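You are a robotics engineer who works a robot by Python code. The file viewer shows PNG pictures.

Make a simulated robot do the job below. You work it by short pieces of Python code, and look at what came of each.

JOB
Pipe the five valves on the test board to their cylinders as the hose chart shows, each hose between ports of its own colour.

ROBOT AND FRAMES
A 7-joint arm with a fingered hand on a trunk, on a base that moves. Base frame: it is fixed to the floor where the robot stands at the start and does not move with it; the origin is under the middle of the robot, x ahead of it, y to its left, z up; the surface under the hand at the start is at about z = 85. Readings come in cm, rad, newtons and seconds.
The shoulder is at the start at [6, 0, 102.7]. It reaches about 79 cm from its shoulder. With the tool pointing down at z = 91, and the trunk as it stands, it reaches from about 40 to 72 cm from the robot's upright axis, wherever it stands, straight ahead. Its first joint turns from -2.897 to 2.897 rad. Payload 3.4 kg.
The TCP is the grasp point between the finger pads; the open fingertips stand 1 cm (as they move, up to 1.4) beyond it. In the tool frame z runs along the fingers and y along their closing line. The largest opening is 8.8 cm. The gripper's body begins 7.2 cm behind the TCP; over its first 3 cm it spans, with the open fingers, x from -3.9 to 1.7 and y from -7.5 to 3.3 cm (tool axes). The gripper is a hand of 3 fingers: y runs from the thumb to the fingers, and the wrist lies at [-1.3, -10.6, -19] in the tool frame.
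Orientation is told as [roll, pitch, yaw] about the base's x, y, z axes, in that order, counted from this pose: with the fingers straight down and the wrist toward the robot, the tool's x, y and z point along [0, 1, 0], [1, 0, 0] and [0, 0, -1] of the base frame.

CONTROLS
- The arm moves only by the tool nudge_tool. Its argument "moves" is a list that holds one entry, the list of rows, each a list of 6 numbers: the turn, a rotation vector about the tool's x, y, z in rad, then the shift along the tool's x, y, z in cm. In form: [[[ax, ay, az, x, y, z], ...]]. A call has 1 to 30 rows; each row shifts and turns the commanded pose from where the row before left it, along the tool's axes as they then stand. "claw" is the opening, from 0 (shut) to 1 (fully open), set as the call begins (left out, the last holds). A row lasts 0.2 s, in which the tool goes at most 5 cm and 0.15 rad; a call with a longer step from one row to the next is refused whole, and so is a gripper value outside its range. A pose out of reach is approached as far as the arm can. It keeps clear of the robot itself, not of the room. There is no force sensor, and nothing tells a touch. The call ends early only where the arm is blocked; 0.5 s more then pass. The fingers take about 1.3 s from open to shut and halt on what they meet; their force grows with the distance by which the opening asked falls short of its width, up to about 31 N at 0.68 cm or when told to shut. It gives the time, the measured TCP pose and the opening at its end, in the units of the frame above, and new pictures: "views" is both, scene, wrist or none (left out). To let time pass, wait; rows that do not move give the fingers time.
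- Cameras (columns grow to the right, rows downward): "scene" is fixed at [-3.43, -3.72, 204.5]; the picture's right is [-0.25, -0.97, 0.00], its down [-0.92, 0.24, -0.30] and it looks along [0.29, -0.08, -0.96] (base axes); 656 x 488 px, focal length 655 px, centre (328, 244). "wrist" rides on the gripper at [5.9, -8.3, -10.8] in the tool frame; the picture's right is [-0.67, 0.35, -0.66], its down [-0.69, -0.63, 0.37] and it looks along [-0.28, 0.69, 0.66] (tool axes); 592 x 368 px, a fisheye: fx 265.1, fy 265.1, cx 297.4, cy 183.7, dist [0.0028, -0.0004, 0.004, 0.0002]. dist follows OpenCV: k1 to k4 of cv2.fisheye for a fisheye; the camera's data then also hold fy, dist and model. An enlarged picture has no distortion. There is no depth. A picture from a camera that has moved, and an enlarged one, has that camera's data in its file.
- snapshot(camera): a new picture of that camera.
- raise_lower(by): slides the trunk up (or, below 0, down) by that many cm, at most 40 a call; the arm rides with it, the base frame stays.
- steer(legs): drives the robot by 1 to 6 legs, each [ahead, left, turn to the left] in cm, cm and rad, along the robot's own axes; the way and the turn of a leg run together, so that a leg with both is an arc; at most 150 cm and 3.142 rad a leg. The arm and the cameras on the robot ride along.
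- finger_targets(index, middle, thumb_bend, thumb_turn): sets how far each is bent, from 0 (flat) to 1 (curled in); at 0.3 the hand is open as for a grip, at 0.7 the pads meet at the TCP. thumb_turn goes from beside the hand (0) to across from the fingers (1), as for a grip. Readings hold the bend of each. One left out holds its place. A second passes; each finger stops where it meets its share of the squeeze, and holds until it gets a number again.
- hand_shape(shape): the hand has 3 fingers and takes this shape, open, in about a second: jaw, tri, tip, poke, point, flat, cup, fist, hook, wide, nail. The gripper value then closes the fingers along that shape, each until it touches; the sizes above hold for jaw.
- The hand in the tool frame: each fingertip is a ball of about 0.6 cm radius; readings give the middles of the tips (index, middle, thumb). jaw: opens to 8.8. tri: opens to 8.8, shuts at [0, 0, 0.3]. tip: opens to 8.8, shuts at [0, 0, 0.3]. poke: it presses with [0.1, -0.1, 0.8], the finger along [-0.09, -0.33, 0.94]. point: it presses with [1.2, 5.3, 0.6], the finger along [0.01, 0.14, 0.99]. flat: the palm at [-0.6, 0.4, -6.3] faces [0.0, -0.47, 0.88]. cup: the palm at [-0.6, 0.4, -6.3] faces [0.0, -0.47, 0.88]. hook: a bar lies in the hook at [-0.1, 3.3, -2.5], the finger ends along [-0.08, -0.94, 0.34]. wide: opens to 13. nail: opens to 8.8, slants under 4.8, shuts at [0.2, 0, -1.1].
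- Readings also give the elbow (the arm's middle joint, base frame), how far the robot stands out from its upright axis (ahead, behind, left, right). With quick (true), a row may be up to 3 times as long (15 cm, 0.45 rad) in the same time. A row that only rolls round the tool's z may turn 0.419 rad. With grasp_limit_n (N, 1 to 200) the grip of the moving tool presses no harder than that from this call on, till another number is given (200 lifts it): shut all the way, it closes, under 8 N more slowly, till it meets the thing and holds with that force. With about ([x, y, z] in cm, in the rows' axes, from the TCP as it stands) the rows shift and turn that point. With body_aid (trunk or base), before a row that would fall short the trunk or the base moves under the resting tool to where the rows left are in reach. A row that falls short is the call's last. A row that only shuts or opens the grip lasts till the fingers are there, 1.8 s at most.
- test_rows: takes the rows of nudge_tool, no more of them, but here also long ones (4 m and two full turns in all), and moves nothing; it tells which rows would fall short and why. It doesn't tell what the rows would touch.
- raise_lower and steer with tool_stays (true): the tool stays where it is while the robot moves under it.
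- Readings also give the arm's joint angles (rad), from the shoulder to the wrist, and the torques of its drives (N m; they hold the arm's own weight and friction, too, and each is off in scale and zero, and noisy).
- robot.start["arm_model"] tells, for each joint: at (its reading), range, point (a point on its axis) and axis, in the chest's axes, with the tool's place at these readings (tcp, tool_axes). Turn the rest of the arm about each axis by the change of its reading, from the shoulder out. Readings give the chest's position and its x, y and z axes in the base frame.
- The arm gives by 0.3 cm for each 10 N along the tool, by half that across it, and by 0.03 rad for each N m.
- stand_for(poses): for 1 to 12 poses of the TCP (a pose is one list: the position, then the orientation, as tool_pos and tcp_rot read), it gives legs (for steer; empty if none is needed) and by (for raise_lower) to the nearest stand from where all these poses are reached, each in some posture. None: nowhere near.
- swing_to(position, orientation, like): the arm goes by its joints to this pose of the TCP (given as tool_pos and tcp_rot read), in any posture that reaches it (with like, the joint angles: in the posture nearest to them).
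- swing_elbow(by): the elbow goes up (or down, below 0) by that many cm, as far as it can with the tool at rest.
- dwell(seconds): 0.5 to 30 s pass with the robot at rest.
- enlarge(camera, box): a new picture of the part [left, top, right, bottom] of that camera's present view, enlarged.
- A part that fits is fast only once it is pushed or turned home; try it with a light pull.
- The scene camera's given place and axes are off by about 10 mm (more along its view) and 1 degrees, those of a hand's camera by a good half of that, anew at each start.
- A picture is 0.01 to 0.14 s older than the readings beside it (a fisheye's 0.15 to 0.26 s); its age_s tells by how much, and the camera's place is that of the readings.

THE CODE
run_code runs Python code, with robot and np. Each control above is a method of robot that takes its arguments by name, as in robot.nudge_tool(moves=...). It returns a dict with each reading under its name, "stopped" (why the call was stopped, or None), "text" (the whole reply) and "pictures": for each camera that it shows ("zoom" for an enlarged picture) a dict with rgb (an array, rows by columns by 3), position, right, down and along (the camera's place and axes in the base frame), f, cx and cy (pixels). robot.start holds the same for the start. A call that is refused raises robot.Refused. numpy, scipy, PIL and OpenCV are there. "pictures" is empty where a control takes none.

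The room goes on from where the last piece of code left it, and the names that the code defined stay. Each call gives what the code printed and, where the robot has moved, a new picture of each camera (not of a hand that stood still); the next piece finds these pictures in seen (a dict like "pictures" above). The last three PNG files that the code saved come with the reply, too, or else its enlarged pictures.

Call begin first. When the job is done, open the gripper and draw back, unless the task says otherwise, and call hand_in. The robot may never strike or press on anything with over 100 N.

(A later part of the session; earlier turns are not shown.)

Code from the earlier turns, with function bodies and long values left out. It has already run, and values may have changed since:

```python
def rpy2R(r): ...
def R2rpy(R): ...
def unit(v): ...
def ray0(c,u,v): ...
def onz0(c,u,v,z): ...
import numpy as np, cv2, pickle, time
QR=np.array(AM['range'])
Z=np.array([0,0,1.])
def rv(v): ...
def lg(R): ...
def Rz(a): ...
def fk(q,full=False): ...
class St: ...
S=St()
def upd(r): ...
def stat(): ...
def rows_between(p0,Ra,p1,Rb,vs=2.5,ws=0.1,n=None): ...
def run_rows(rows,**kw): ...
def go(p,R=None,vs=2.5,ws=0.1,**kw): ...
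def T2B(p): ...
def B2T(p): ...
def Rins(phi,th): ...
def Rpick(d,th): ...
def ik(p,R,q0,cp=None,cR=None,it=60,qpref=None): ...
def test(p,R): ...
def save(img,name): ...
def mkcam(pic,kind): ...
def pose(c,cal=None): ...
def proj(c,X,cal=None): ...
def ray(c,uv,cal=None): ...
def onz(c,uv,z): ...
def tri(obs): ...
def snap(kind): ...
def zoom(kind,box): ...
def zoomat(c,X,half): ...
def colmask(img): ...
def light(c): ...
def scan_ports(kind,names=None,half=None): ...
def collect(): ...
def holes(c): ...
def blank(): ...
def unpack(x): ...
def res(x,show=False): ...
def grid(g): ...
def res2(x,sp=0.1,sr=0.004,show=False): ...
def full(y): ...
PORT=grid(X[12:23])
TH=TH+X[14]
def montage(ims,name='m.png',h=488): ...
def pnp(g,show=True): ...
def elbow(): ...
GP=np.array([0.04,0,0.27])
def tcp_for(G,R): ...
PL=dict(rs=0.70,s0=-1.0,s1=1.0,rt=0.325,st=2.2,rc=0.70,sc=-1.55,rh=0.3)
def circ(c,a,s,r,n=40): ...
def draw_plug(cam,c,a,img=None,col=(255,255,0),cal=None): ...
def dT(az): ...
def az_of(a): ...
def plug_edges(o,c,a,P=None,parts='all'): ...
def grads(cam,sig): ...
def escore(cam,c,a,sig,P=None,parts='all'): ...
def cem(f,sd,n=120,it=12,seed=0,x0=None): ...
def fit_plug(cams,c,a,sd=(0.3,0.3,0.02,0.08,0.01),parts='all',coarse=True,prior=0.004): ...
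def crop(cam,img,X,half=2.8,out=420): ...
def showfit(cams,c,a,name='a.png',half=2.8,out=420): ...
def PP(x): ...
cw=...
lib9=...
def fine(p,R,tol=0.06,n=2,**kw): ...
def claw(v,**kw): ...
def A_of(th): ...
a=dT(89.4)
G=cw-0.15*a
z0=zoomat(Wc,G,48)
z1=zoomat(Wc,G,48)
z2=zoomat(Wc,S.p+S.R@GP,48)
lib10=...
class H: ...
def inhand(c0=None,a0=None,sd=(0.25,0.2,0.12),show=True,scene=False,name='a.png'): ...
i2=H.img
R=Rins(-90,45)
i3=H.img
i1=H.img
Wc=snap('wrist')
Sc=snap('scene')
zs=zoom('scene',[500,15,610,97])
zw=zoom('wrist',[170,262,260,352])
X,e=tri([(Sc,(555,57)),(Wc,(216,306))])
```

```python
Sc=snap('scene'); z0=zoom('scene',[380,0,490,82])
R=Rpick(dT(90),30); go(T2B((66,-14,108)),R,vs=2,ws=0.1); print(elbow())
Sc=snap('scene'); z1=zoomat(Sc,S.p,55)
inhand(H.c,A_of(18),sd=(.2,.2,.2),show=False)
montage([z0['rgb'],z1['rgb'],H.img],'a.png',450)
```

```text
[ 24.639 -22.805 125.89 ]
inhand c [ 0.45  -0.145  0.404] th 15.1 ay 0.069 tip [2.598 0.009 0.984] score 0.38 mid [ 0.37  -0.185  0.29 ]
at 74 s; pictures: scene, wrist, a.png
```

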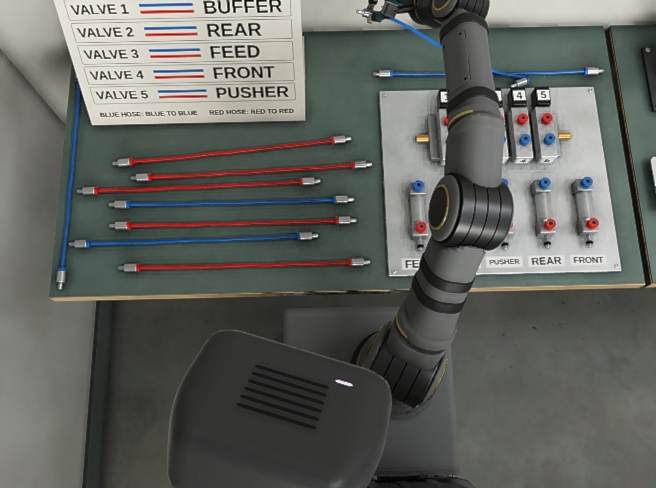

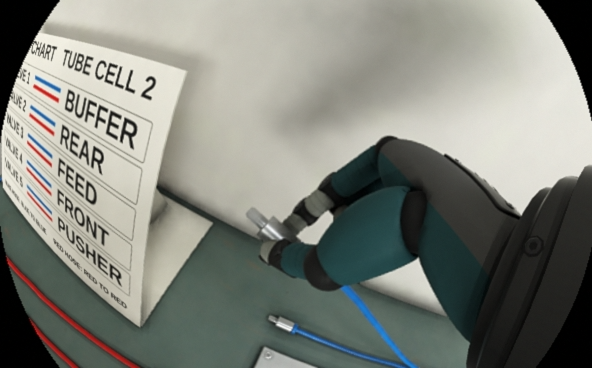

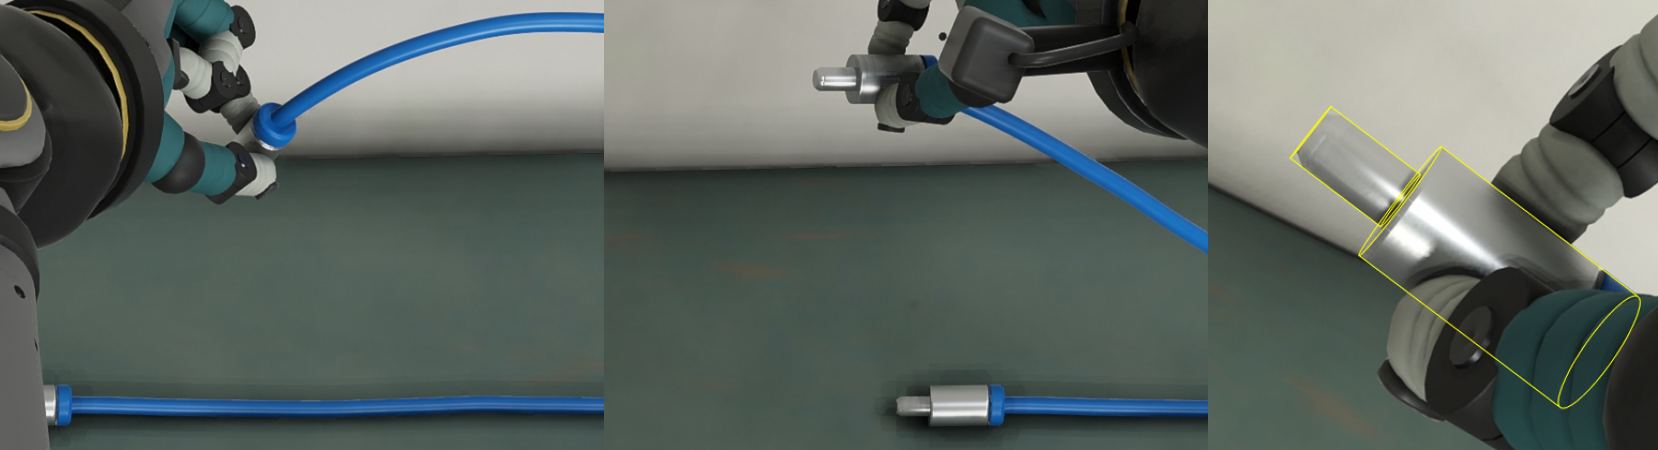

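```python
upd(robot.raise_lower(by=4.5))
R=Rpick(dT(90),30)
go(T2B((63,-14,124)),R,vs=2); go(T2B((54,-10,133)),R,vs=1.5); go(T2B((40,-8,136)),R,vs=1.5); print(elbow()); stat()
Sc=snap('scene'); z1=zoomat(Sc,S.p,90)
inhand(H.c,H.a,sd=(.2,.2,.2),show=False)
montage([z1['rgb'],H.img],'a.png',480)
```

```text
[  3.393 -10.802 136.63 ]
t 84.6 p [ 37.6  -15.93 135.88] rpy [0.525, -0.006, -0.207] w 0.71 q [ 0.66  -0.384  0.33   1.538  0.738  1.414 -0.049] chest [ -1.46 -15.94 111.11] base [-1.34, -16.15, -0.218]
inhand c [ 0.37  -0.12   0.516] th -1.6 ay 0.048 tip [ 2.597 -0.014  0.453] score 0.16 mid [ 0.36  -0.125  0.35 ]
at 85 s; pictures: scene, wrist, a.png
```

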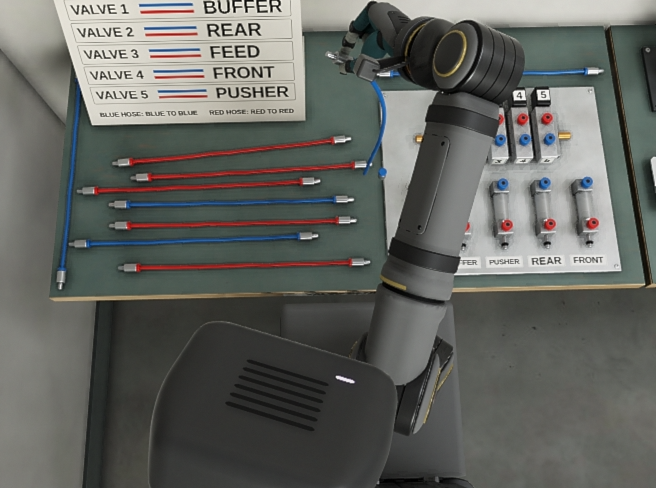

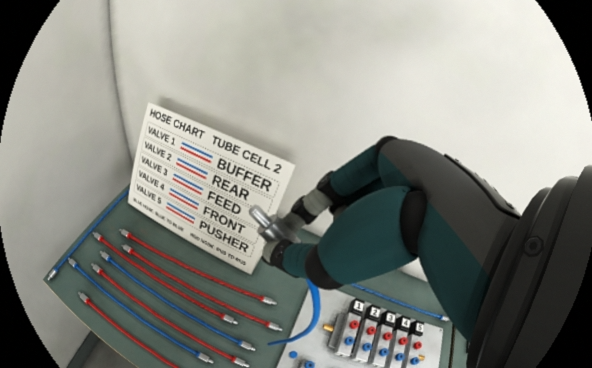

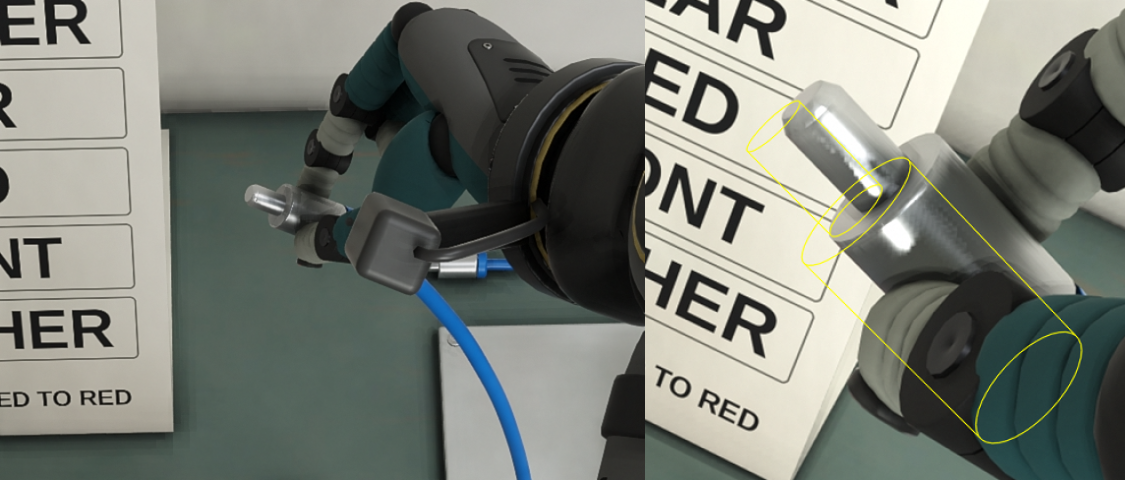

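```python
zs=zoom('scene',[325,135,435,217]); zw=zoom('wrist',[245,285,328,368])
upd(robot.dwell(seconds=1.0))
zs2=zoom('scene',[325,135,435,217]); zw2=zoom('wrist',[245,285,328,368])
montage([zs['rgb'],zw['rgb']],'a.png',480); montage([zs2['rgb'],zw2['rgb']],'b.png',480)
```

```text
at 90 s; pictures: scene, wrist, a.png, b.png
```

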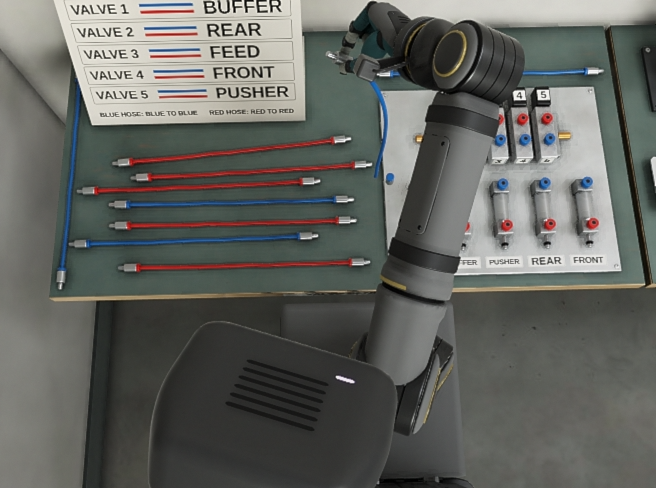

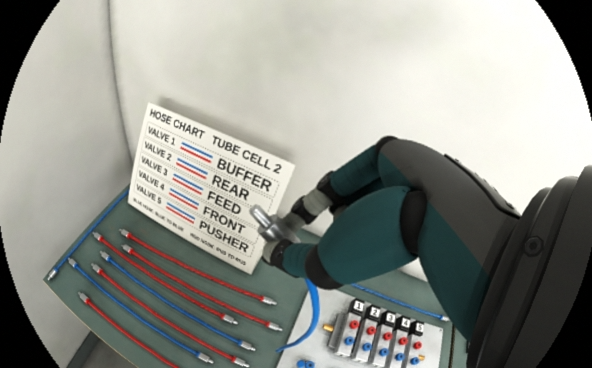

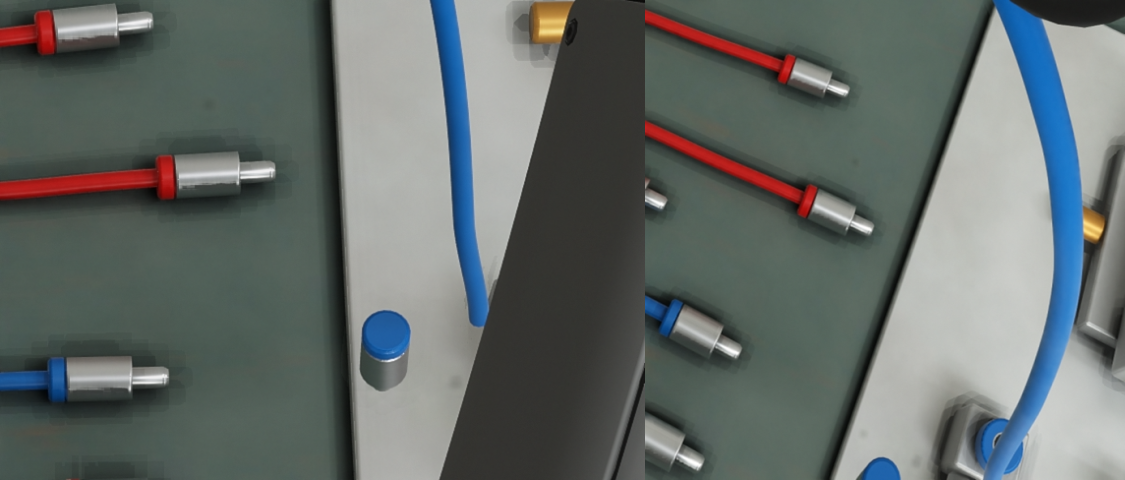

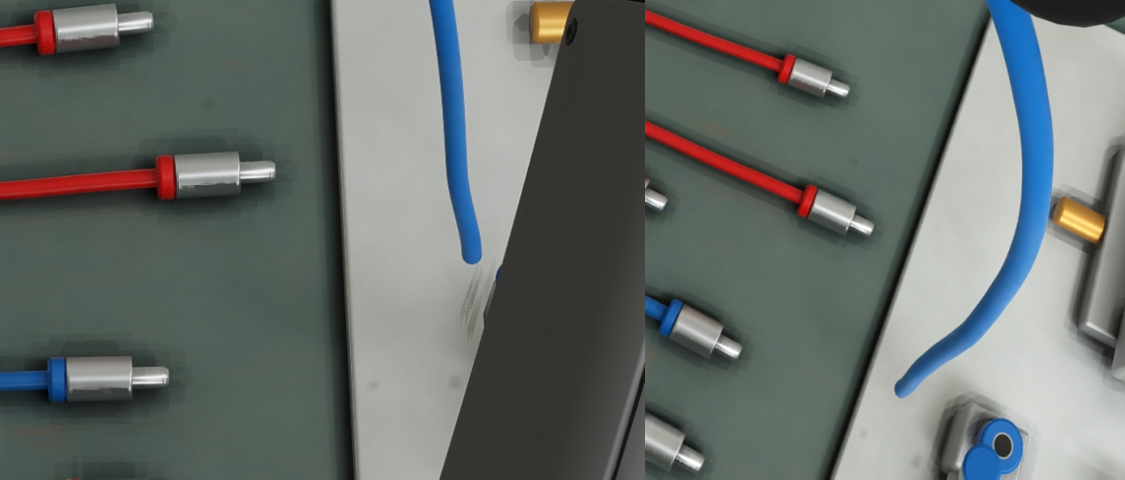

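```python
Sc=mkcam(seen['scene'],'scene'); Wc=mkcam(seen['wrist'],'wrist')
for n,us,uw in [('plug',(390,177.5),(303,363)),('hose end',(376,176),(279,350)),]:
    X,e=tri([(Sc,us),(Wc,uw)]); print(n,B2T(X),e)
print(B2T(S.p))
# size of the collar in the scene enlargement gives its distance
d=zs['f']*1.44/(48*488/480); o,dd=ray(zs,np.array([386,330])*488/480); print(B2T(o+dd*d/(dd@pose(zs)[1][:,2])))
```

```text
plug [ 39.318 -16.976 102.727] [1.3652497083748951, 1.365249708374096]
hose end [ 41.67  -14.236  96.065] [0.20214986717456543, 0.2021498671744697]
[ 40.077  -7.815 135.88 ]
[ 39.003 -16.582  95.262]
at 90 s; pictures: none, as the robot has not moved
```

```python
def chest(u,v,z=106.6,hd=0): return T2B([u,v,z]),Rz(TH+np.radians(hd))
def best_ik(p,R,ch,n=6):
    out=[]; rs=np.random.RandomState(0)
    d=ch[1].T@(p-ch[0]); a0=-np.arctan2(d[1],d[0]-6)
    for k in range(n):
        q0=np.array([a0,0.4,0,1.5,0,0.8,0])+rs.randn(7)*[.5,.2,.6,.2,1.0,.3,1.2]; q0=np.clip(q0,QR[:,0],QR[:,1])
        q,e,a,P=ik(p,R,q0,*ch)
        if e<0.1 and a<0.01: out.append((np.min(np.minimum(q-QR[:,0],QR[:,1]-q)),q,P))
    return sorted(out,key=lambda o:-o[0])
for G in [(34.2,-1.5,85.8),(41.2,-8.5,85.8),(46,-19,86.8)]:
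    for bv in (0,12,24):
        R=Rpick(dT(-90),45); o=best_ik(tcp_for(T2B(G),R),R,chest(0,bv))
        print(G,bv,len(o),*( (round(o[0][0],2),o[0][1],B2T(o[0][2][3])) if o else ()))
for n,h in [('c3b',0),('c5b',0),('c1r',0),('v5b',-135),('v5r',-140),('v1r',-135)]:
    for bv in (0,-16,-32):
        R=Rins(h,45); o=best_ik(tcp_for(PORT[n]+Z*1.2,R),R,chest(0,bv))
        print(n,bv,len(o),*( (round(o[0][0],2),o[0][1],B2T(o[0][2][3])) if o else ()))
```

```text
(34.2, -1.5, 85.8) 0 6 0.51 [-0.411  0.792 -0.101  1.769 -0.296  1.497 -2.392] [ 25.402   7.987 122.481]
(34.2, -1.5, 85.8) 12 6 0.51 [ 0.239  0.767  0.304  1.873 -0.75   1.493 -2.335] [ 26.157   8.108 123.1  ]
(34.2, -1.5, 85.8) 24 6 0.5 [ 0.553  0.806  0.326  1.801 -1.003  1.456 -2.501] [ 24.556  13.84  122.299]
(41.2, -8.5, 85.8) 0 5 0.32 [ 0.095  0.958  0.309  1.486 -0.694  1.683 -2.378] [ 29.25   -1.206 118.913]
(41.2, -8.5, 85.8) 12 6 0.41 [ 0.327  0.95   0.268  1.488 -0.87   1.592 -2.555] [ 28.248   5.402 119.069]
(41.2, -8.5, 85.8) 24 6 0.41 [ 0.618  1.066  0.375  1.295  2.009 -1.597  0.401] [ 26.638  10.882 116.407]
(46, -19, 86.8) 0 5 0.29 [ 0.225  1.072  0.225  1.192 -0.828  1.713 -2.656] [ 30.096  -4.752 116.123]
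(46, -19, 86.8) 12 6 0.28 [-0.226  1.777 -1.658  0.986  0.822  1.598  2.67 ] [ 31.723  14.366 101.573]
(46, -19, 86.8) 24 0
c3b 0 5 0.45 [ 1.658  1.594  1.603  0.979 -0.639  1.517 -2.548] [  7.202 -26.275 106.111]
c3b -16 6 0.44 [ 1.982  1.621  1.594  1.86  -0.759  1.086 -2.178] [ -1.185 -41.252 105.397]
c3b -32 5 0.2 [-1.203 -1.15  -1.682  2.364 -0.383  0.464 -2.204] [  0.658 -55.595 116.912]
c5b 0 0
c5b -16 5 0.46 [ 1.674  1.595  1.603  1.014 -0.64   1.502 -2.537] [  6.794 -42.288 106.088]
c5b -32 6 0.44 [ 1.985  1.621  1.593  1.876 -0.763  1.077 -2.169] [ -1.272 -57.227 105.404]
c1r 0 6 0.43 [ 2.273  1.632  1.592  2.033 -0.726  1.183 -2.254] [ -8.102 -22.099 105.113]
c1r -16 0
c1r -32 0
v5b 0 6 0.82 [ 0.321  1.165 -0.639  0.855 -0.385  0.713  0.3  ] [ 29.162  -9.872 114.358]
v5b -16 5 1.14 [-0.118  0.868 -0.63   1.425 -0.691  0.758  0.731] [ 27.821 -15.512 121.331]
v5b -32 5 1.01 [-0.55   0.823 -0.715  1.56  -0.581  0.97   0.883] [ 25.031 -23.065 122.42 ]
v5r 0 0
v5r -16 6 0.99 [ 0.048  1.038 -0.453  1.021 -0.673  1.017  0.682] [ 29.97  -18.693 117.18 ]
v5r -32 5 0.82 [-0.342  0.968 -0.541  1.193 -0.578  1.186  0.854] [ 28.439 -25.968 118.967]
v1r 0 6 1.09 [-0.059  0.96  -0.508  1.191 -0.687  0.913  0.707] [ 29.178  -0.356 119.097]
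v1r -16 5 0.89 [-0.436  0.926 -0.574  1.288 -0.586  1.121  0.858] [ 27.289  -8.215 119.968]
v1r -32 4 0.59 [-0.869  1.305 -1.149  0.993  0.125  1.42   0.669] [ 24.919 -14.609 112.119]
at 90 s; pictures: none, as the robot has not moved
```

```python
R=Rpick(dT(90),30)
go(T2B((32.3,-6,133)),R,vs=0.6)
upd(robot.dwell(seconds=2))
go(T2B((32.3,-6,125)),R,vs=1.0); stat()
Sc=snap('scene'); z1=zoomat(Sc,T2B((32,-10,86)),70)
inhand(GP+[.3,-.1,.1],A_of(-15),sd=(.2,.2,.25),show=False)
montage([z1['rgb'],H.img],'a.png',480)
```

```text
t 101.6 p [ 30.29 -12.61 124.9 ] rpy [0.525, 0.001, -0.21] w 0.75 q [ 0.466 -0.819  0.182  2.187  0.775  1.264 -0.178] chest [ -1.48 -15.91 111.06] base [-1.34, -16.15, -0.218]
inhand c [ 0.58  -0.082  0.091] th -8.9 ay 0.018 tip [ 2.783 -0.042 -0.254] score 0.32 mid [ 0.38  -0.22   0.285]
at 102 s; pictures: scene, wrist, a.png
```

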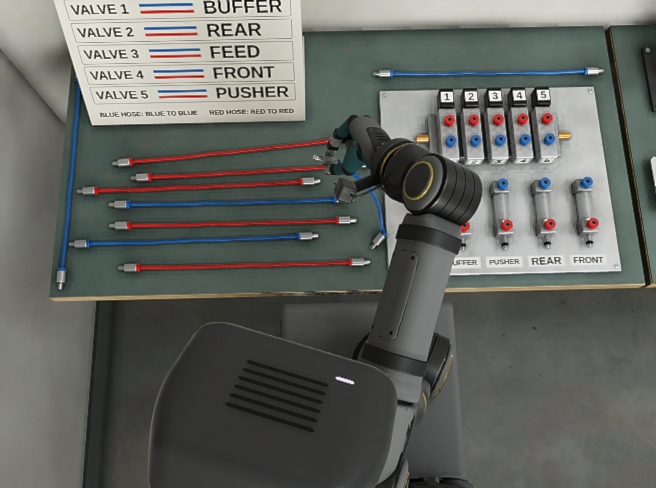

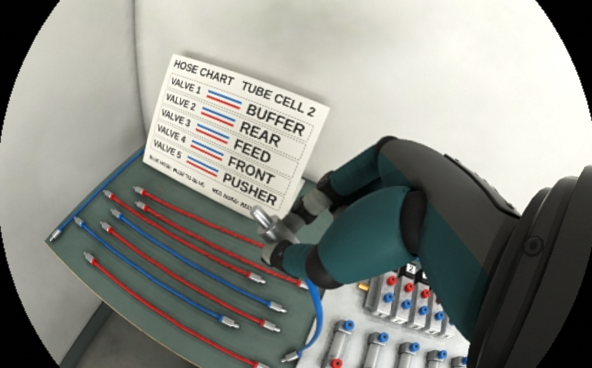

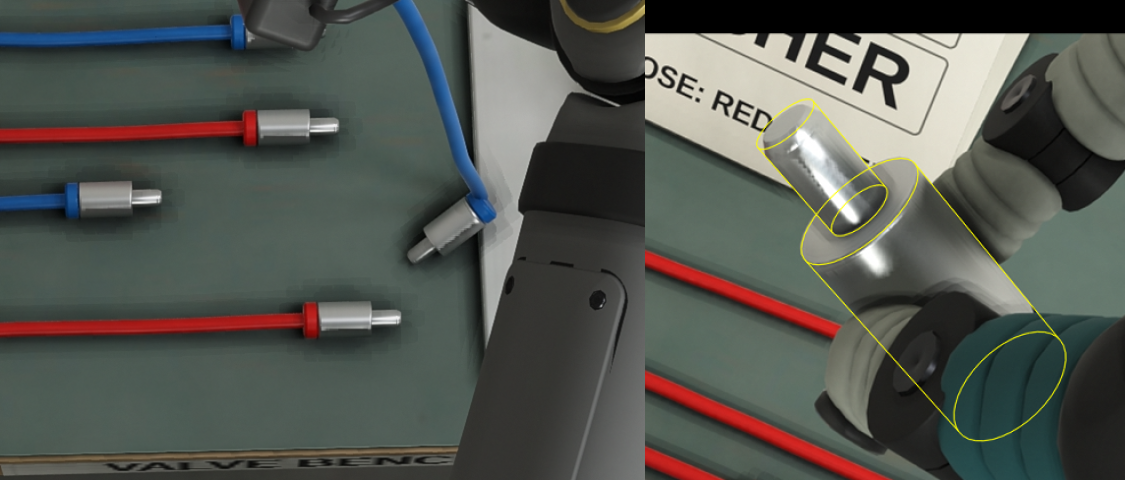

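```python
lib11=r'''
def path_rows(way,vs=2.0,ws=0.1):
    rows=[]; p,R=S.p,S.R
    for p1,R1 in way: rows+=rows_between(p,R,np.array(p1,float),R1,vs,ws); p,R=np.array(p1,float),R1
    return rows
def test_path(way,n=1):
    rows=[]; p,R=S.p,S.R
    for p1,R1 in way: rows+=rows_between(p,R,np.array(p1,float),R1,10,0.25); p,R=np.array(p1,float),R1
    t=robot.test_rows(moves=[rows[:30]])['text']; ok=t.startswith('every')
    if not ok: print('TEST:',t)
    return ok
def path(way,vs=2.0,ws=0.1,check=True,**kw):
    if check and not test_path(way): raise RuntimeError('out of reach')
    r=run_rows(path_rows(way,vs,ws),**kw); p,R=way[-1]
    e=np.linalg.norm(S.p-p); a=np.linalg.norm(lg(S.R.T@R))
    if e>0.6 or a>0.05: print('path err',B2T(S.p-p),a,S.r['text'][:300]); raise RuntimeError('fell short')
    return r
def base_to(u,v,stay=False):
    b=B2T(S.cp); hd=np.arctan2(S.cR[1,0],S.cR[0,0]); d=Rz(-hd)@T2B([u-b[0],v-b[1],0]); t=TH-hd
    kw=dict(tool_stays=True) if stay else {}
    upd(robot.steer(legs=[[float(d[0]),float(d[1]),float(t) if abs(t)>0.03 else 0.0]],**kw))
def blank(): save(np.zeros((8,8,3),np.uint8),'blank.png')
'''
exec(lib11); open('lib11.py','w').write(lib11)
d=dT(90)
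way=[(T2B((32,10,120)),Rpick(d,30)),(T2B((31.5,24,110)),Rpick(d,15)),(T2B((31.2,33,96)),Rpick(d,0)),(T2B((31,36.5,90)),Rpick(d,-9))]
path(way,vs=1.5); stat(); print(elbow())
inhand(H.c,H.a,sd=(.15,.15,.2),show=False)
Sc=snap('scene'); z1=zoomat(Sc,T2B((32,-8,86)),70)
montage([z1['rgb'],H.img],'a.png',420)
```

```text
TEST: would fall short: row 1, 2, 3, 4, 5, 6, 7 (row 1: the arm would meet the robot's body; short by 8.1 cm and 0.0 rad; another posture of the arm reaches the last pose; with body_aid the robot looks for a place from which the rows are in reach)
fingertips at the last pose, as now bent (base frame): [[38.7, 29.4, 89.6], [37.7, 29.4, 94.9], [36.8, 29.9, 89.6]]
Traceback (most recent call last):
  File "code28", line 28, in <module>
    path(way,vs=1.5); stat(); print(elbow())
    ~~~~^^^^^^^^^^^^
RuntimeError: out of reach
at 103 s; pictures: scene, wrist
```

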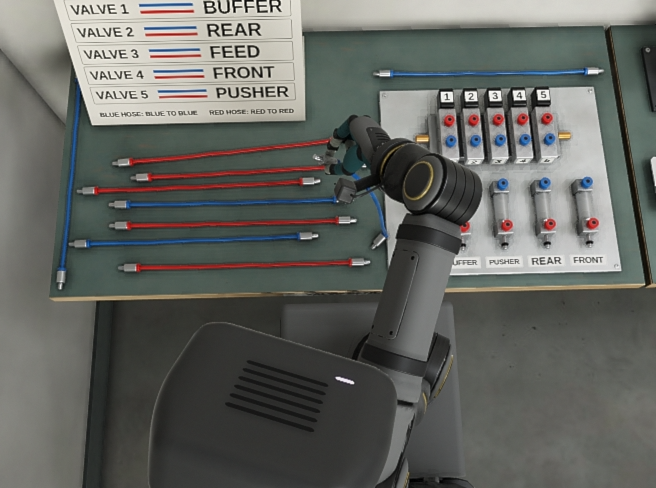

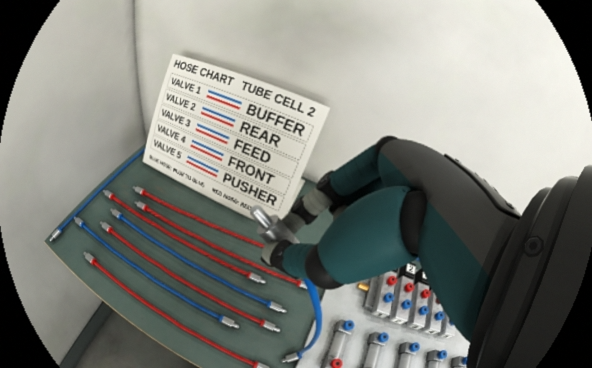

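```python
base_to(-12,-16,stay=True); stat()
go(T2B((32,-2,120)),S.R,vs=1.5)
base_to(-12,0); stat()
way=[(T2B((31.5,24,110)),Rpick(d,15)),(T2B((31.2,33,96)),Rpick(d,0)),(T2B((31,36.5,90)),Rpick(d,-9))]
path(way,vs=1.5); stat(); print(elbow())
inhand(H.c,H.a,sd=(.15,.15,.2),show=False)
Sc=snap('scene'); z1=zoomat(Sc,T2B((32,-8,86)),70)
montage([z1['rgb'],H.img],'a.png',420)
```

```text
t 106.7 p [ 30.28 -12.49 124.97] rpy [0.524, -0.005, -0.206] w 0.75 q [ 0.496 -0.288  0.375  1.831  0.709  1.004 -0.14 ] chest [-15.03 -13.26 111.28] base [-14.88, -13.23, -0.215]
t 110.1 p [ 34.18   7.16 119.79] rpy [0.524, -0.005, -0.208] w 0.75 q [ 0.436 -0.307  0.457  1.998  0.744  0.808 -0.131] chest [-11.67   2.74 111.06] base [-11.92, 2.96, -0.215]
t 116.7 p [37.81 29.45 90.09] rpy [-0.159, 0.0, -0.209] w 0.81 q [ 1.545 -1.031  2.227  1.517  0.202  0.618  0.883] chest [-11.66   2.78 111.02] base [-11.92, 2.95, -0.215]
[ -3.763  23.694 122.66 ]
inhand c [0.442 0.033 0.05 ] th -18.6 ay -0.084 tip [ 2.548 -0.155 -0.658] score 0.36 mid [ 0.075 -0.12   0.255]
at 117 s; pictures: scene, wrist, a.png
```

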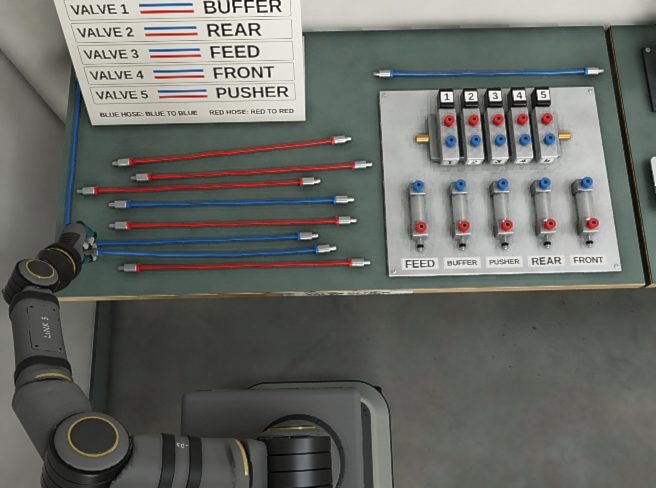

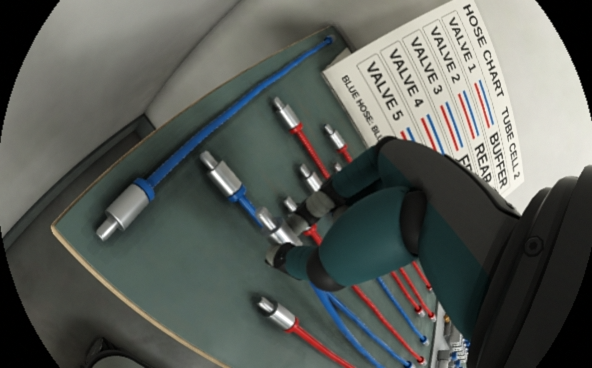

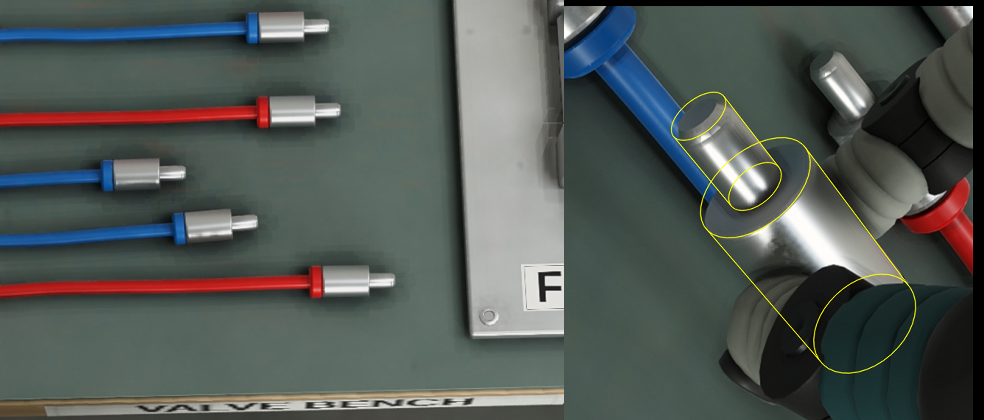

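```python
R=Rpick(d,-12); go(T2B((30.8,36.5,86.25)),R,vs=1.0)
claw(0.24); go(S.p+Z*8,R,vs=1.5)
path([(T2B((36,20,104)),Rpick(d,0))],vs=3)
upd(robot.swing_elbow(by=10)); stat(); print(elbow())
lib12=r'''
def find_flat(uv_or_c,az,z=85.72,sd=(0.6,0.6,0.001,0.12,0.001),Sc=None):
    Sc=Sc or snap('scene'); c=T2B([uv_or_c[0],uv_or_c[1],z]); zs=zoomat(Sc,c,55)
    c1,a1,v,x=max([fit_plug([zs],c,dT(az),sd=sd,prior=0.002) for k in range(1)],key=lambda b:b[2])
    print('plug',B2T(c1),'az %.1f'%az_of(a1),'score %.2f'%v); return c1,a1,zs,v
'''
exec(lib12); open('lib12.py','w').write(lib12)
Sc=snap('scene'); c=B2T(onz(Sc,(324,249),85.72)); print(c)
c,a,zs,v=find_flat(c,-87); showfit([zs],c,a)
R=Rpick(a,45)
for q in best_ik(tcp_for(c,R),R,(S.cp,S.cR))[:4]: print(q[0],q[1],B2T(q[2][3]))
print(test_path([(T2B((38,8,104)),Rpick(dT(0),20)),(tcp_for(c+Z*10,R),R),(tcp_for(c,R),R)]))
```

```text
t 124.4 p [ 39.14  12.1  103.88] rpy [-0.006, -0.006, -0.209] w 2.03 q [ 1.714 -0.295  2.159  1.941 -0.161  0.466  0.654] chest [-11.66   2.71 111.08] base [-11.92, 2.95, -0.215]
[ -1.768   8.815 135.2  ]
[31.45  -4.624 85.72 ]
plug [31.227 -5.178 85.72 ] az -86.3 score 0.83
0.3487026392111563 [-0.041  1.127  0.251  1.321 -0.682  1.658 -2.388] [ 18.994   1.94  119.288]
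0.3207654688843331 [ 0.01   1.142  0.328  1.319 -0.739  1.686 -2.357] [ 19.143   0.917 118.981]
0.29794951813697823 [-0.488  1.161 -0.411  1.319 -0.166  1.516 -2.704] [ 16.983  10.665 118.588]
0.2853968367092399 [ 0.071  1.164  0.42   1.319 -0.809  1.722 -2.32 ] [ 19.284  -0.316 118.542]
TEST: would fall short: row 15 (row 15: joint 2, 7 at its end (1 is at the shoulder); short by 6.4 cm and 0.0 rad; another posture of the arm reaches the last pose; with body_aid the robot looks for a place from which the rows are in reach)
fingertips at the last pose, as now bent (base frame): [[27.7, -11.1, 85.8], [30.1, -7.8, 88.3], [31.1, -11.5, 85.7]]
False
at 124 s; pictures: scene, wrist, a.png
```

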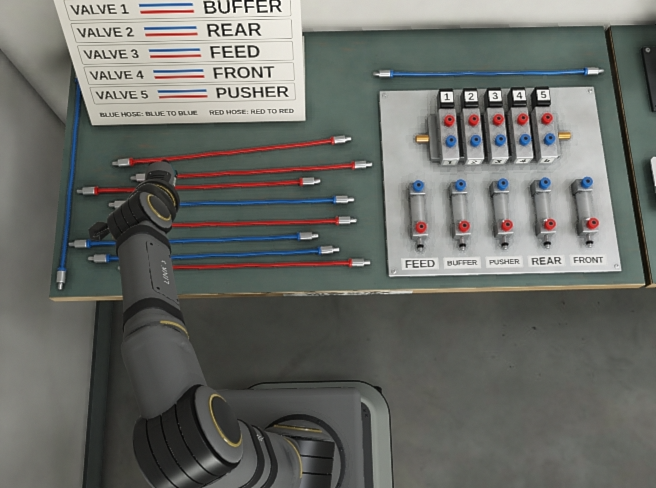

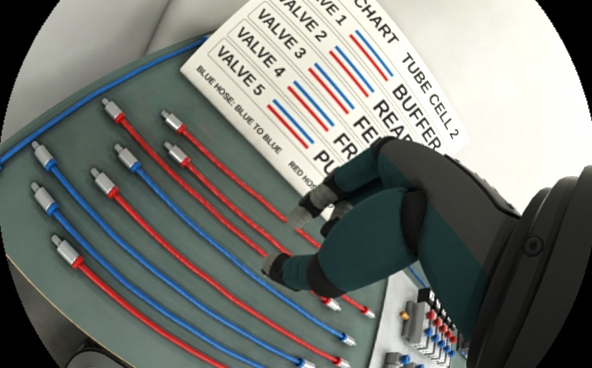

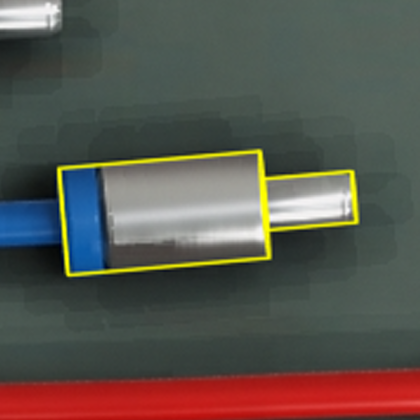

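```python
lib13=r'''
def swing(p,R,like):
    q,e,an,P=ik(p,R,like,qpref=np.array(like))
    r=upd(robot.swing_to(position=[float(x) for x in p],orientation=[float(x) for x in R2rpy(R)],like=[float(x) for x in q])); print('swing q',S.q,'elbow',elbow()); return r
QB=[-0.04,1.13,0.1,1.32,-0.6,1.6,-2.4]
def look_plug(c,a,th=45,back=3.2,up=2.5,sd=(0.3,0.3,0.001,0.05,0.001),scene=False):
    R=Rpick(a,th); up_=R@np.array([np.sin(np.radians(th)),0,-np.cos(np.radians(th))])
    path([(tcp_for(c+up_*up-back*a,R),R)],vs=1.5)
    Wc=snap('wrist'); cams=[zoomat(Wc,c,48)]
    if scene: Sc=snap('scene'); cams.append(zoomat(Sc,c,55))
    c1,a1,v,x=fit_plug(cams,c,a,sd=sd,prior=0.002); print('wrist fit',B2T(c1),'az %.1f el %.1f'%(az_of(a1),np.degrees(np.arcsin(a1[2]))),'score %.2f'%v,'shift',x)
    H.look=np.hstack([crop(k,draw_plug(k,c1,a1),c1+0.3*a1,2.8,420) for k in cams]); return c1,a1,v
def pick(c,a,th=45,s=-0.15,dz=0.08,lift=4,op=None):
    R=Rpick(a,th); up_=R@np.array([np.sin(np.radians(th)),0,-np.cos(np.radians(th))]); G=c+s*a+up_*dz
    go(tcp_for(G+up_*1.6-0.8*a,R),R,vs=1.0); go(tcp_for(G,R),R,vs=0.6); e=B2T(S.p-tcp_for(G,R))
    if np.linalg.norm(e)>0.16: go(tcp_for(G,R),R,vs=0.6); e=B2T(S.p-tcp_for(G,R))
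    claw(0); print('pick err',e,'w',S.w,'tips',S.tips[0],S.tips[2])
    H.c=GP-s*A_of(th); H.a=A_of(th)
    if lift: go(S.p+Z*lift,R,vs=1.0)
'''
exec(lib13); open('lib13.py','w').write(lib13)
R=Rpick(a,45); swing(tcp_for(c+Z*18-3*a,R),R,QB); claw(0.3)
c1,a1,v=look_plug(c,a); save(H.look,'a.png'); stat()
```

```text
swing q [-0.119  0.719  0.225  1.372 -0.571  1.958 -2.545] elbow [ 13.459   3.3   128.45 ]
wrist fit [31.15  -4.923 85.72 ] az -86.3 el -0.0 score 0.68 shift [-0.26  -0.06  -0.    -0.001 -0.   ]
t 131.1 p [29.97 -8.07 88.34] rpy [0.787, 0.001, 3.001] w 2.49 q [-0.141  1.068  0.204  1.321 -0.586  1.702 -2.391] chest [-11.53   2.68 111.11] base [-11.92, 2.95, -0.215]
at 131 s; pictures: scene, wrist, a.png
```

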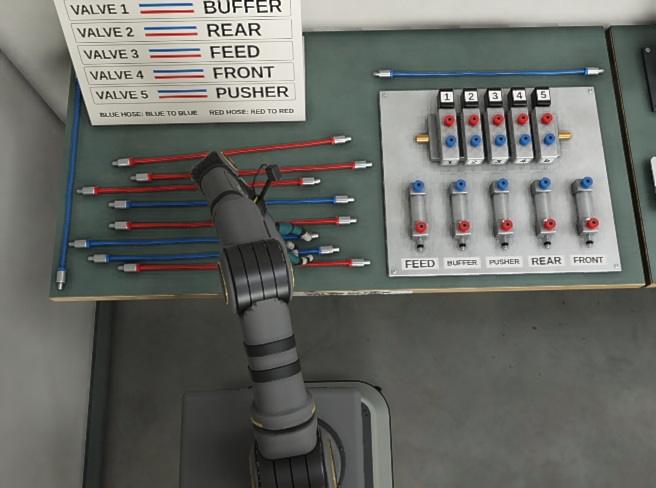

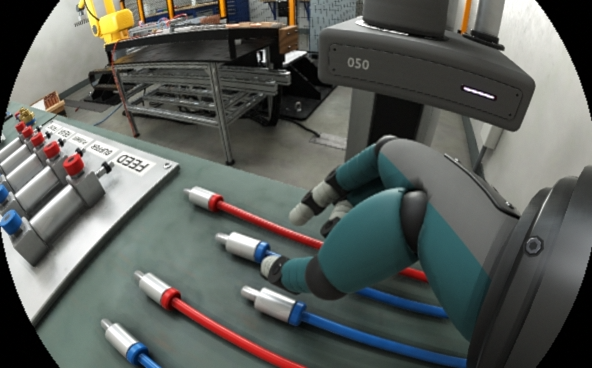

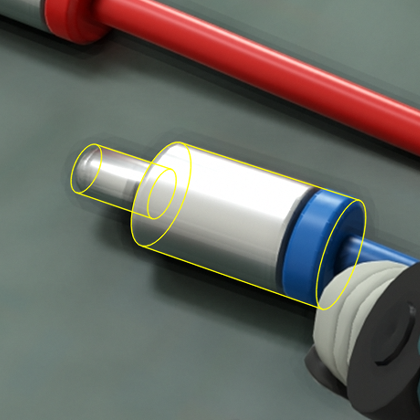

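```python
pick(c1,a1,lift=6); inhand(show=False); i1=H.img
path([(T2B((36,-8,101)),S.R)],vs=1.5)
base_to(-12,-20); stat()
R=Rins(0,45); G=PORT['c3b']+Z*8
print(test_path([(tcp_for(G+Z*2,R),R),(tcp_for(PORT['c3b']+Z*1.2,R),R)]))
save(i1,'a.png')
```

```text
pick err [-0.022  0.223  0.067] w 1.01 tips [-0.01  1.64  0.4 ] [ 0.04 -0.31  0.13]
go err [-0.08 -0.28 -0.47] 0.014234211151724461
inhand c [0.481 0.092 0.587] th 39.1 ay 0.021 tip [2.211 0.14  1.994] score 0.28 mid [-0.16   0.09   0.075]
t 142.7 p [ 29.23 -35.32 101.07] rpy [0.783, 0.014, 2.996] w 0.01 q [-0.04   0.909  0.162  1.127 -0.675  1.922 -2.695] chest [-15.95 -17.32 111.04] base [-16.02, -17.48, -0.214]
True
at 143 s; pictures: scene, wrist, a.png
```

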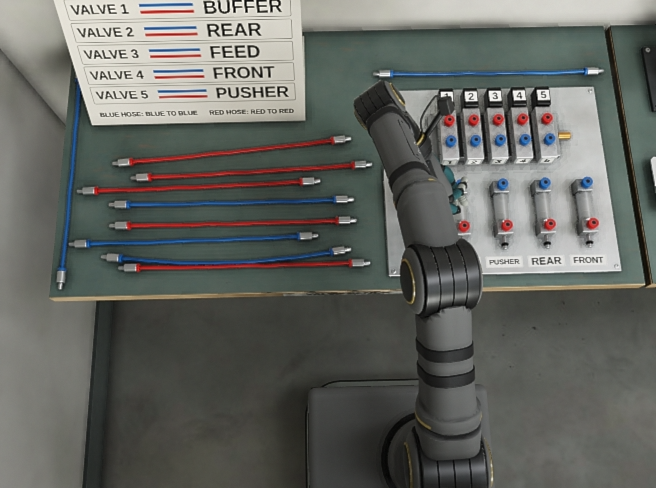

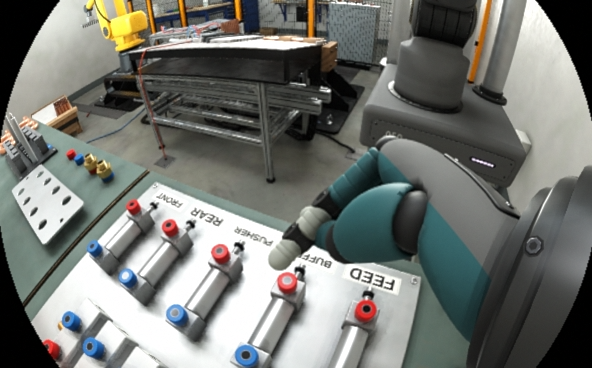

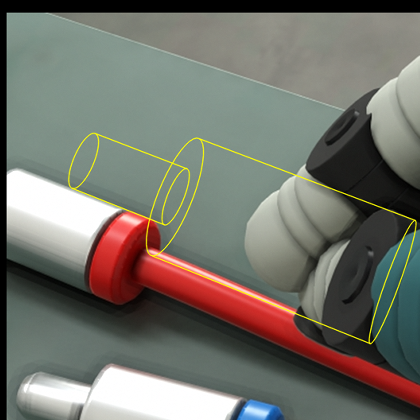

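```python
claw(0.25); base_to(-12,0); stat()
Sc=snap('scene'); c=B2T(onz(Sc,(338,250),85.72)); print(c)
c,a,zs,v=find_flat(c,-83); i0=crop(zs,draw_plug(zs,c,a),c,5,420)
c1,a1,v=look_plug(c,a); print(S.tips,S.w)
montage([i0,H.look],'a.png',420)
```

```text
t 145.6 p [ 33.45 -15.53 101.06] rpy [0.785, 0.014, 2.995] w 2.15 q [-0.04   0.909  0.162  1.127 -0.675  1.922 -2.695] chest [-11.85   2.53 111.07] base [-11.7, 2.44, -0.216]
[31.195 -7.226 85.72 ]
plug [31.007 -7.401 85.72 ] az -81.7 score 0.84
wrist fit [30.836 -7.343 85.72 ] az -82.0 el 0.0 score 0.66 shift [-0.082 -0.161  0.    -0.005  0.   ]
[[ 0.16  1.71  0.3 ]
 [-0.86 -0.34 -3.97]
 [ 0.06 -1.8   0.29]] 2.15
at 148 s; pictures: scene, wrist, a.png
```

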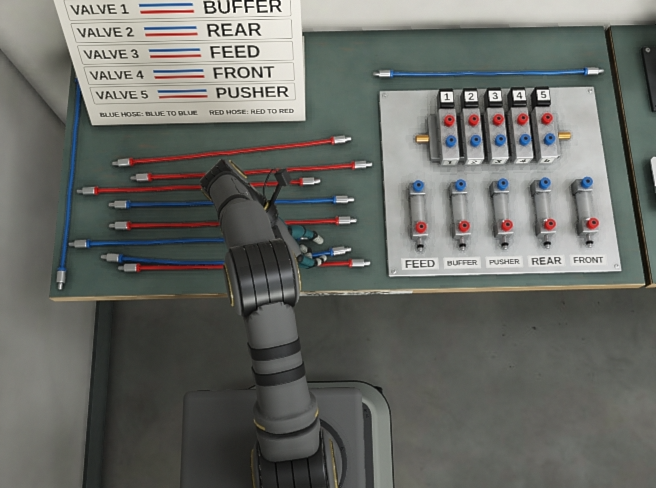

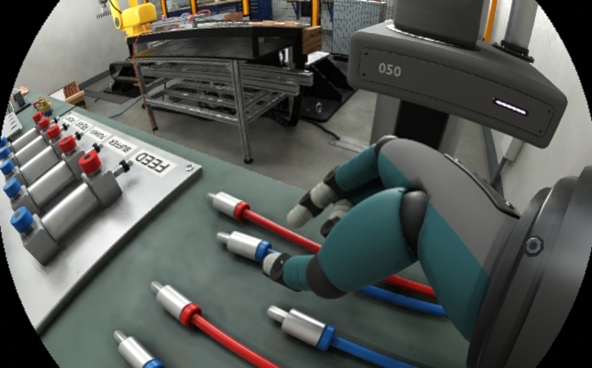

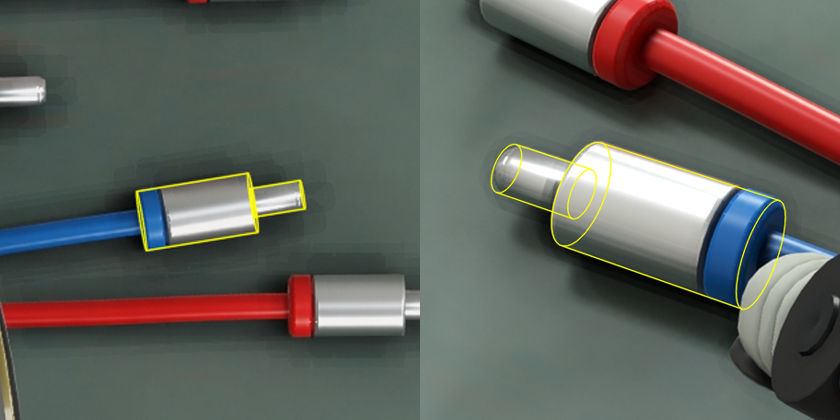

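```python
def wz(half=48,X=None):
    Wc=snap('wrist'); return zoomat(Wc,S.p+S.R@GP if X is None else X,half)
c,a=c1,a1; R=Rpick(a,45); G=c+0.05*a+T2B([0.12,0,0.03]); claw(0.22)
go(tcp_for(G+Z*1.6-0.8*a,R),R,vs=1.0); print(B2T(S.p-tcp_for(G+Z*1.6-0.8*a,R)))
go(tcp_for(G,R),R,vs=0.5); print(B2T(S.p-tcp_for(G,R)),S.w,S.tips[[0,2]].ravel()); z0=wz()
claw(0,grasp_limit_n=6); print(B2T(S.p-tcp_for(G,R)),S.w,S.tips[[0,2]].ravel()); z1=wz()
montage([z0['rgb'],z1['rgb']],'a.png',520)
```

```text
[-0.071  0.004 -0.072]
[0.012 0.02  0.047] 2.24 [ 0.05  1.51  0.29  0.02 -1.74  0.15]
[ 0.032 -0.027  0.027] 0.93 [ 0.07  1.03  0.4   0.07 -1.23  0.23]
at 152 s; pictures: scene, wrist, a.png
```

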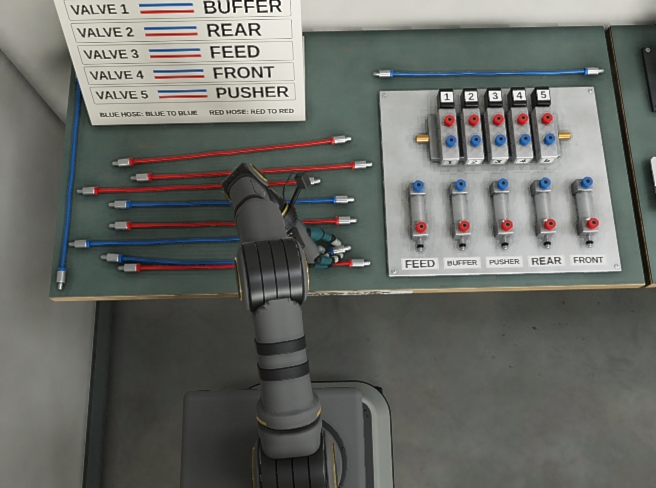

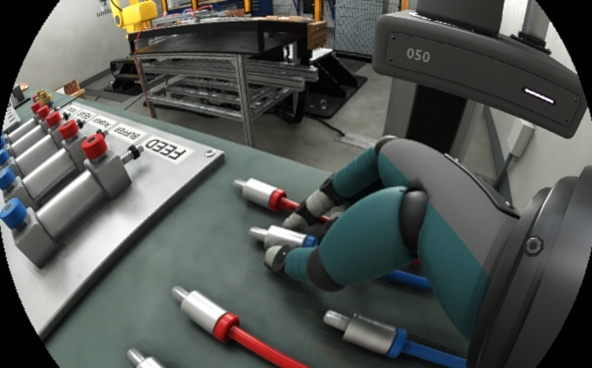

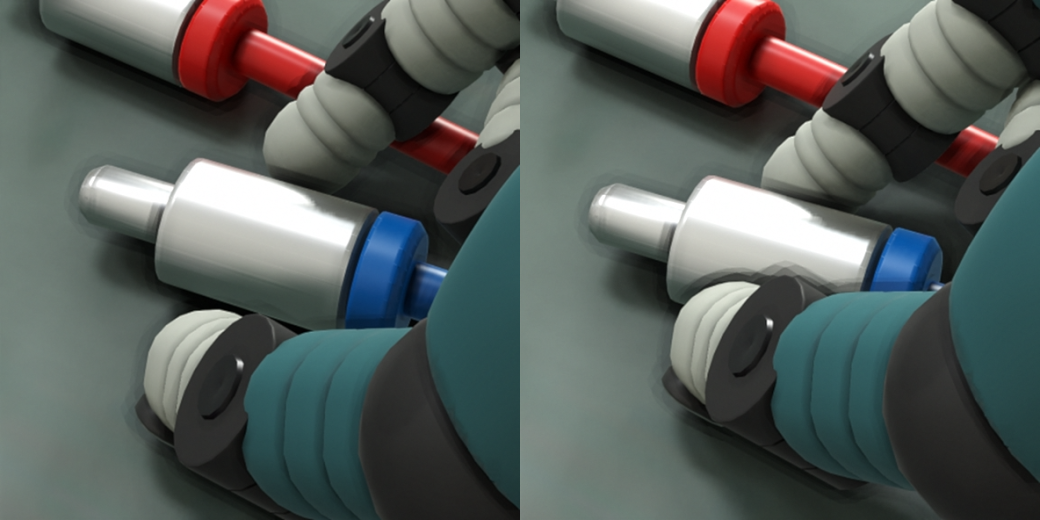

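```python
go(S.p+Z*4,R,vs=1.0); print(S.w,S.tips[[0,2]].ravel())
inhand(GP,A_of(45),show=False); i1=H.img
claw(0,grasp_limit_n=200); print(S.w,S.tips[[0,2]].ravel())
inhand(show=False); i2=H.img
montage([i1,i2],'a.png',420)
```

```text
0.74 [ 0.09  0.98  0.37  0.02 -1.33  0.25]
inhand c [-0.152 -0.057  0.286] th 39.8 ay -0.048 tip [ 1.559 -0.164  1.712] score 0.47 mid [ 0.055 -0.175  0.31 ]
0.96 [ 0.11  0.93  0.23  0.06 -1.25  0.18]
inhand c [-0.103 -0.022  0.199] th 38.9 ay -0.028 tip [ 1.633 -0.085  1.597] score 0.46 mid [ 0.085 -0.16   0.205]
at 155 s; pictures: scene, wrist, a.png
```

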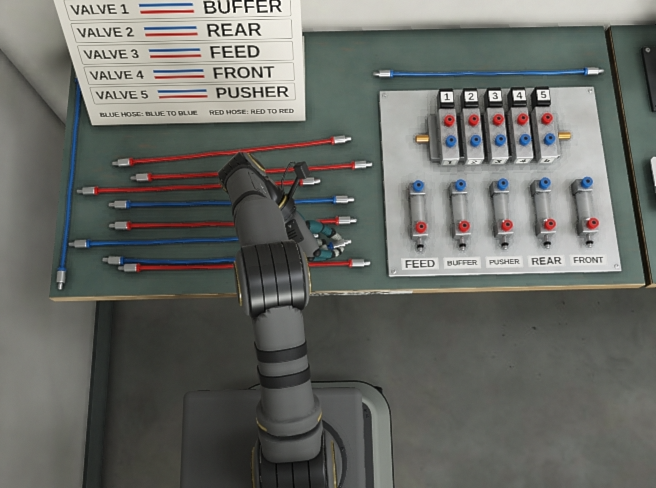

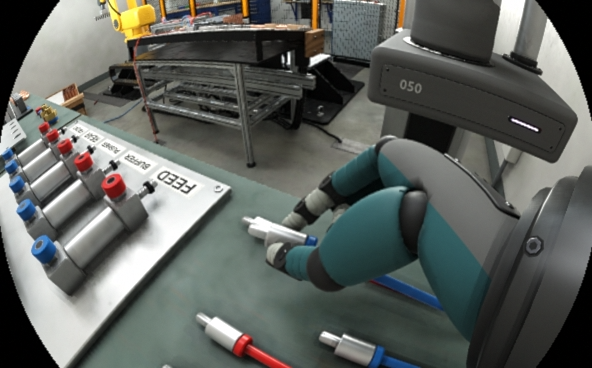

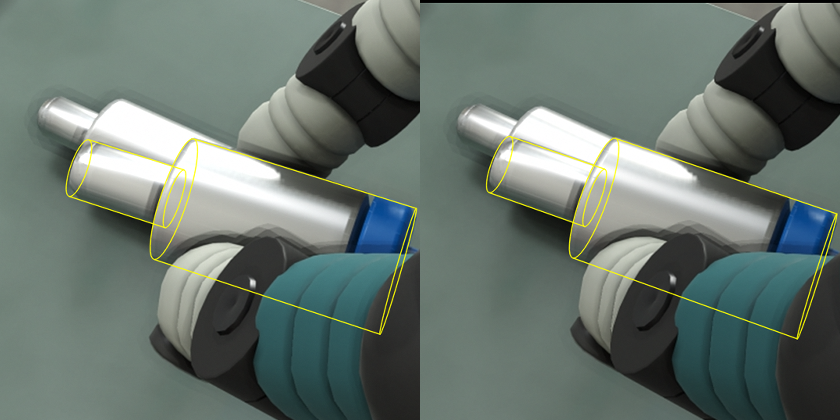

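```python
path([(T2B((36,-11,101)),S.R)],vs=1.5)
base_to(-12,-20); print(S.tips[[0,2]].ravel())
def R_for(h,a_tool):
    """hand orientation that puts the held plug's axis straight down, fingers leaning toward azimuth h"""
    th=np.degrees(np.arctan2(a_tool[2],a_tool[0])); R=Rins(h,th); w=R@a_tool
    return rv(np.cross(w,-Z))@R
R=R_for(0,H.a); tipT=H.c+H.a*PL['st']
path([(PORT['c3b']+Z*7-R@tipT,R)],vs=1.5); print(elbow(),S.q)
inhand(show=False); i1=H.img; R=R_for(0,H.a); tipT=H.c+H.a*PL['st']
path([(PORT['c3b']+Z*1.5-R@tipT,R)],vs=1.5)
Sc=snap('scene'); zs=zoomat(Sc,PORT['c3b']+Z*2,55)
montage([i1,draw_plug(zs,S.p+S.R@H.c,S.R@H.a)],'a.png',488)
```

```text
[ 0.28  0.96  0.29  0.18 -1.17  0.22]
[  1.634 -39.81  127.07 ] [ 1.319  0.833  0.829  1.63   0.649  0.89  -3.019]
inhand c [-0.011  0.041  0.183] th 27.1 ay 0.027 tip [1.974 0.101 1.197] score 0.38 mid [ 0.175 -0.1    0.215]
at 171 s; pictures: scene, wrist, a.png
```

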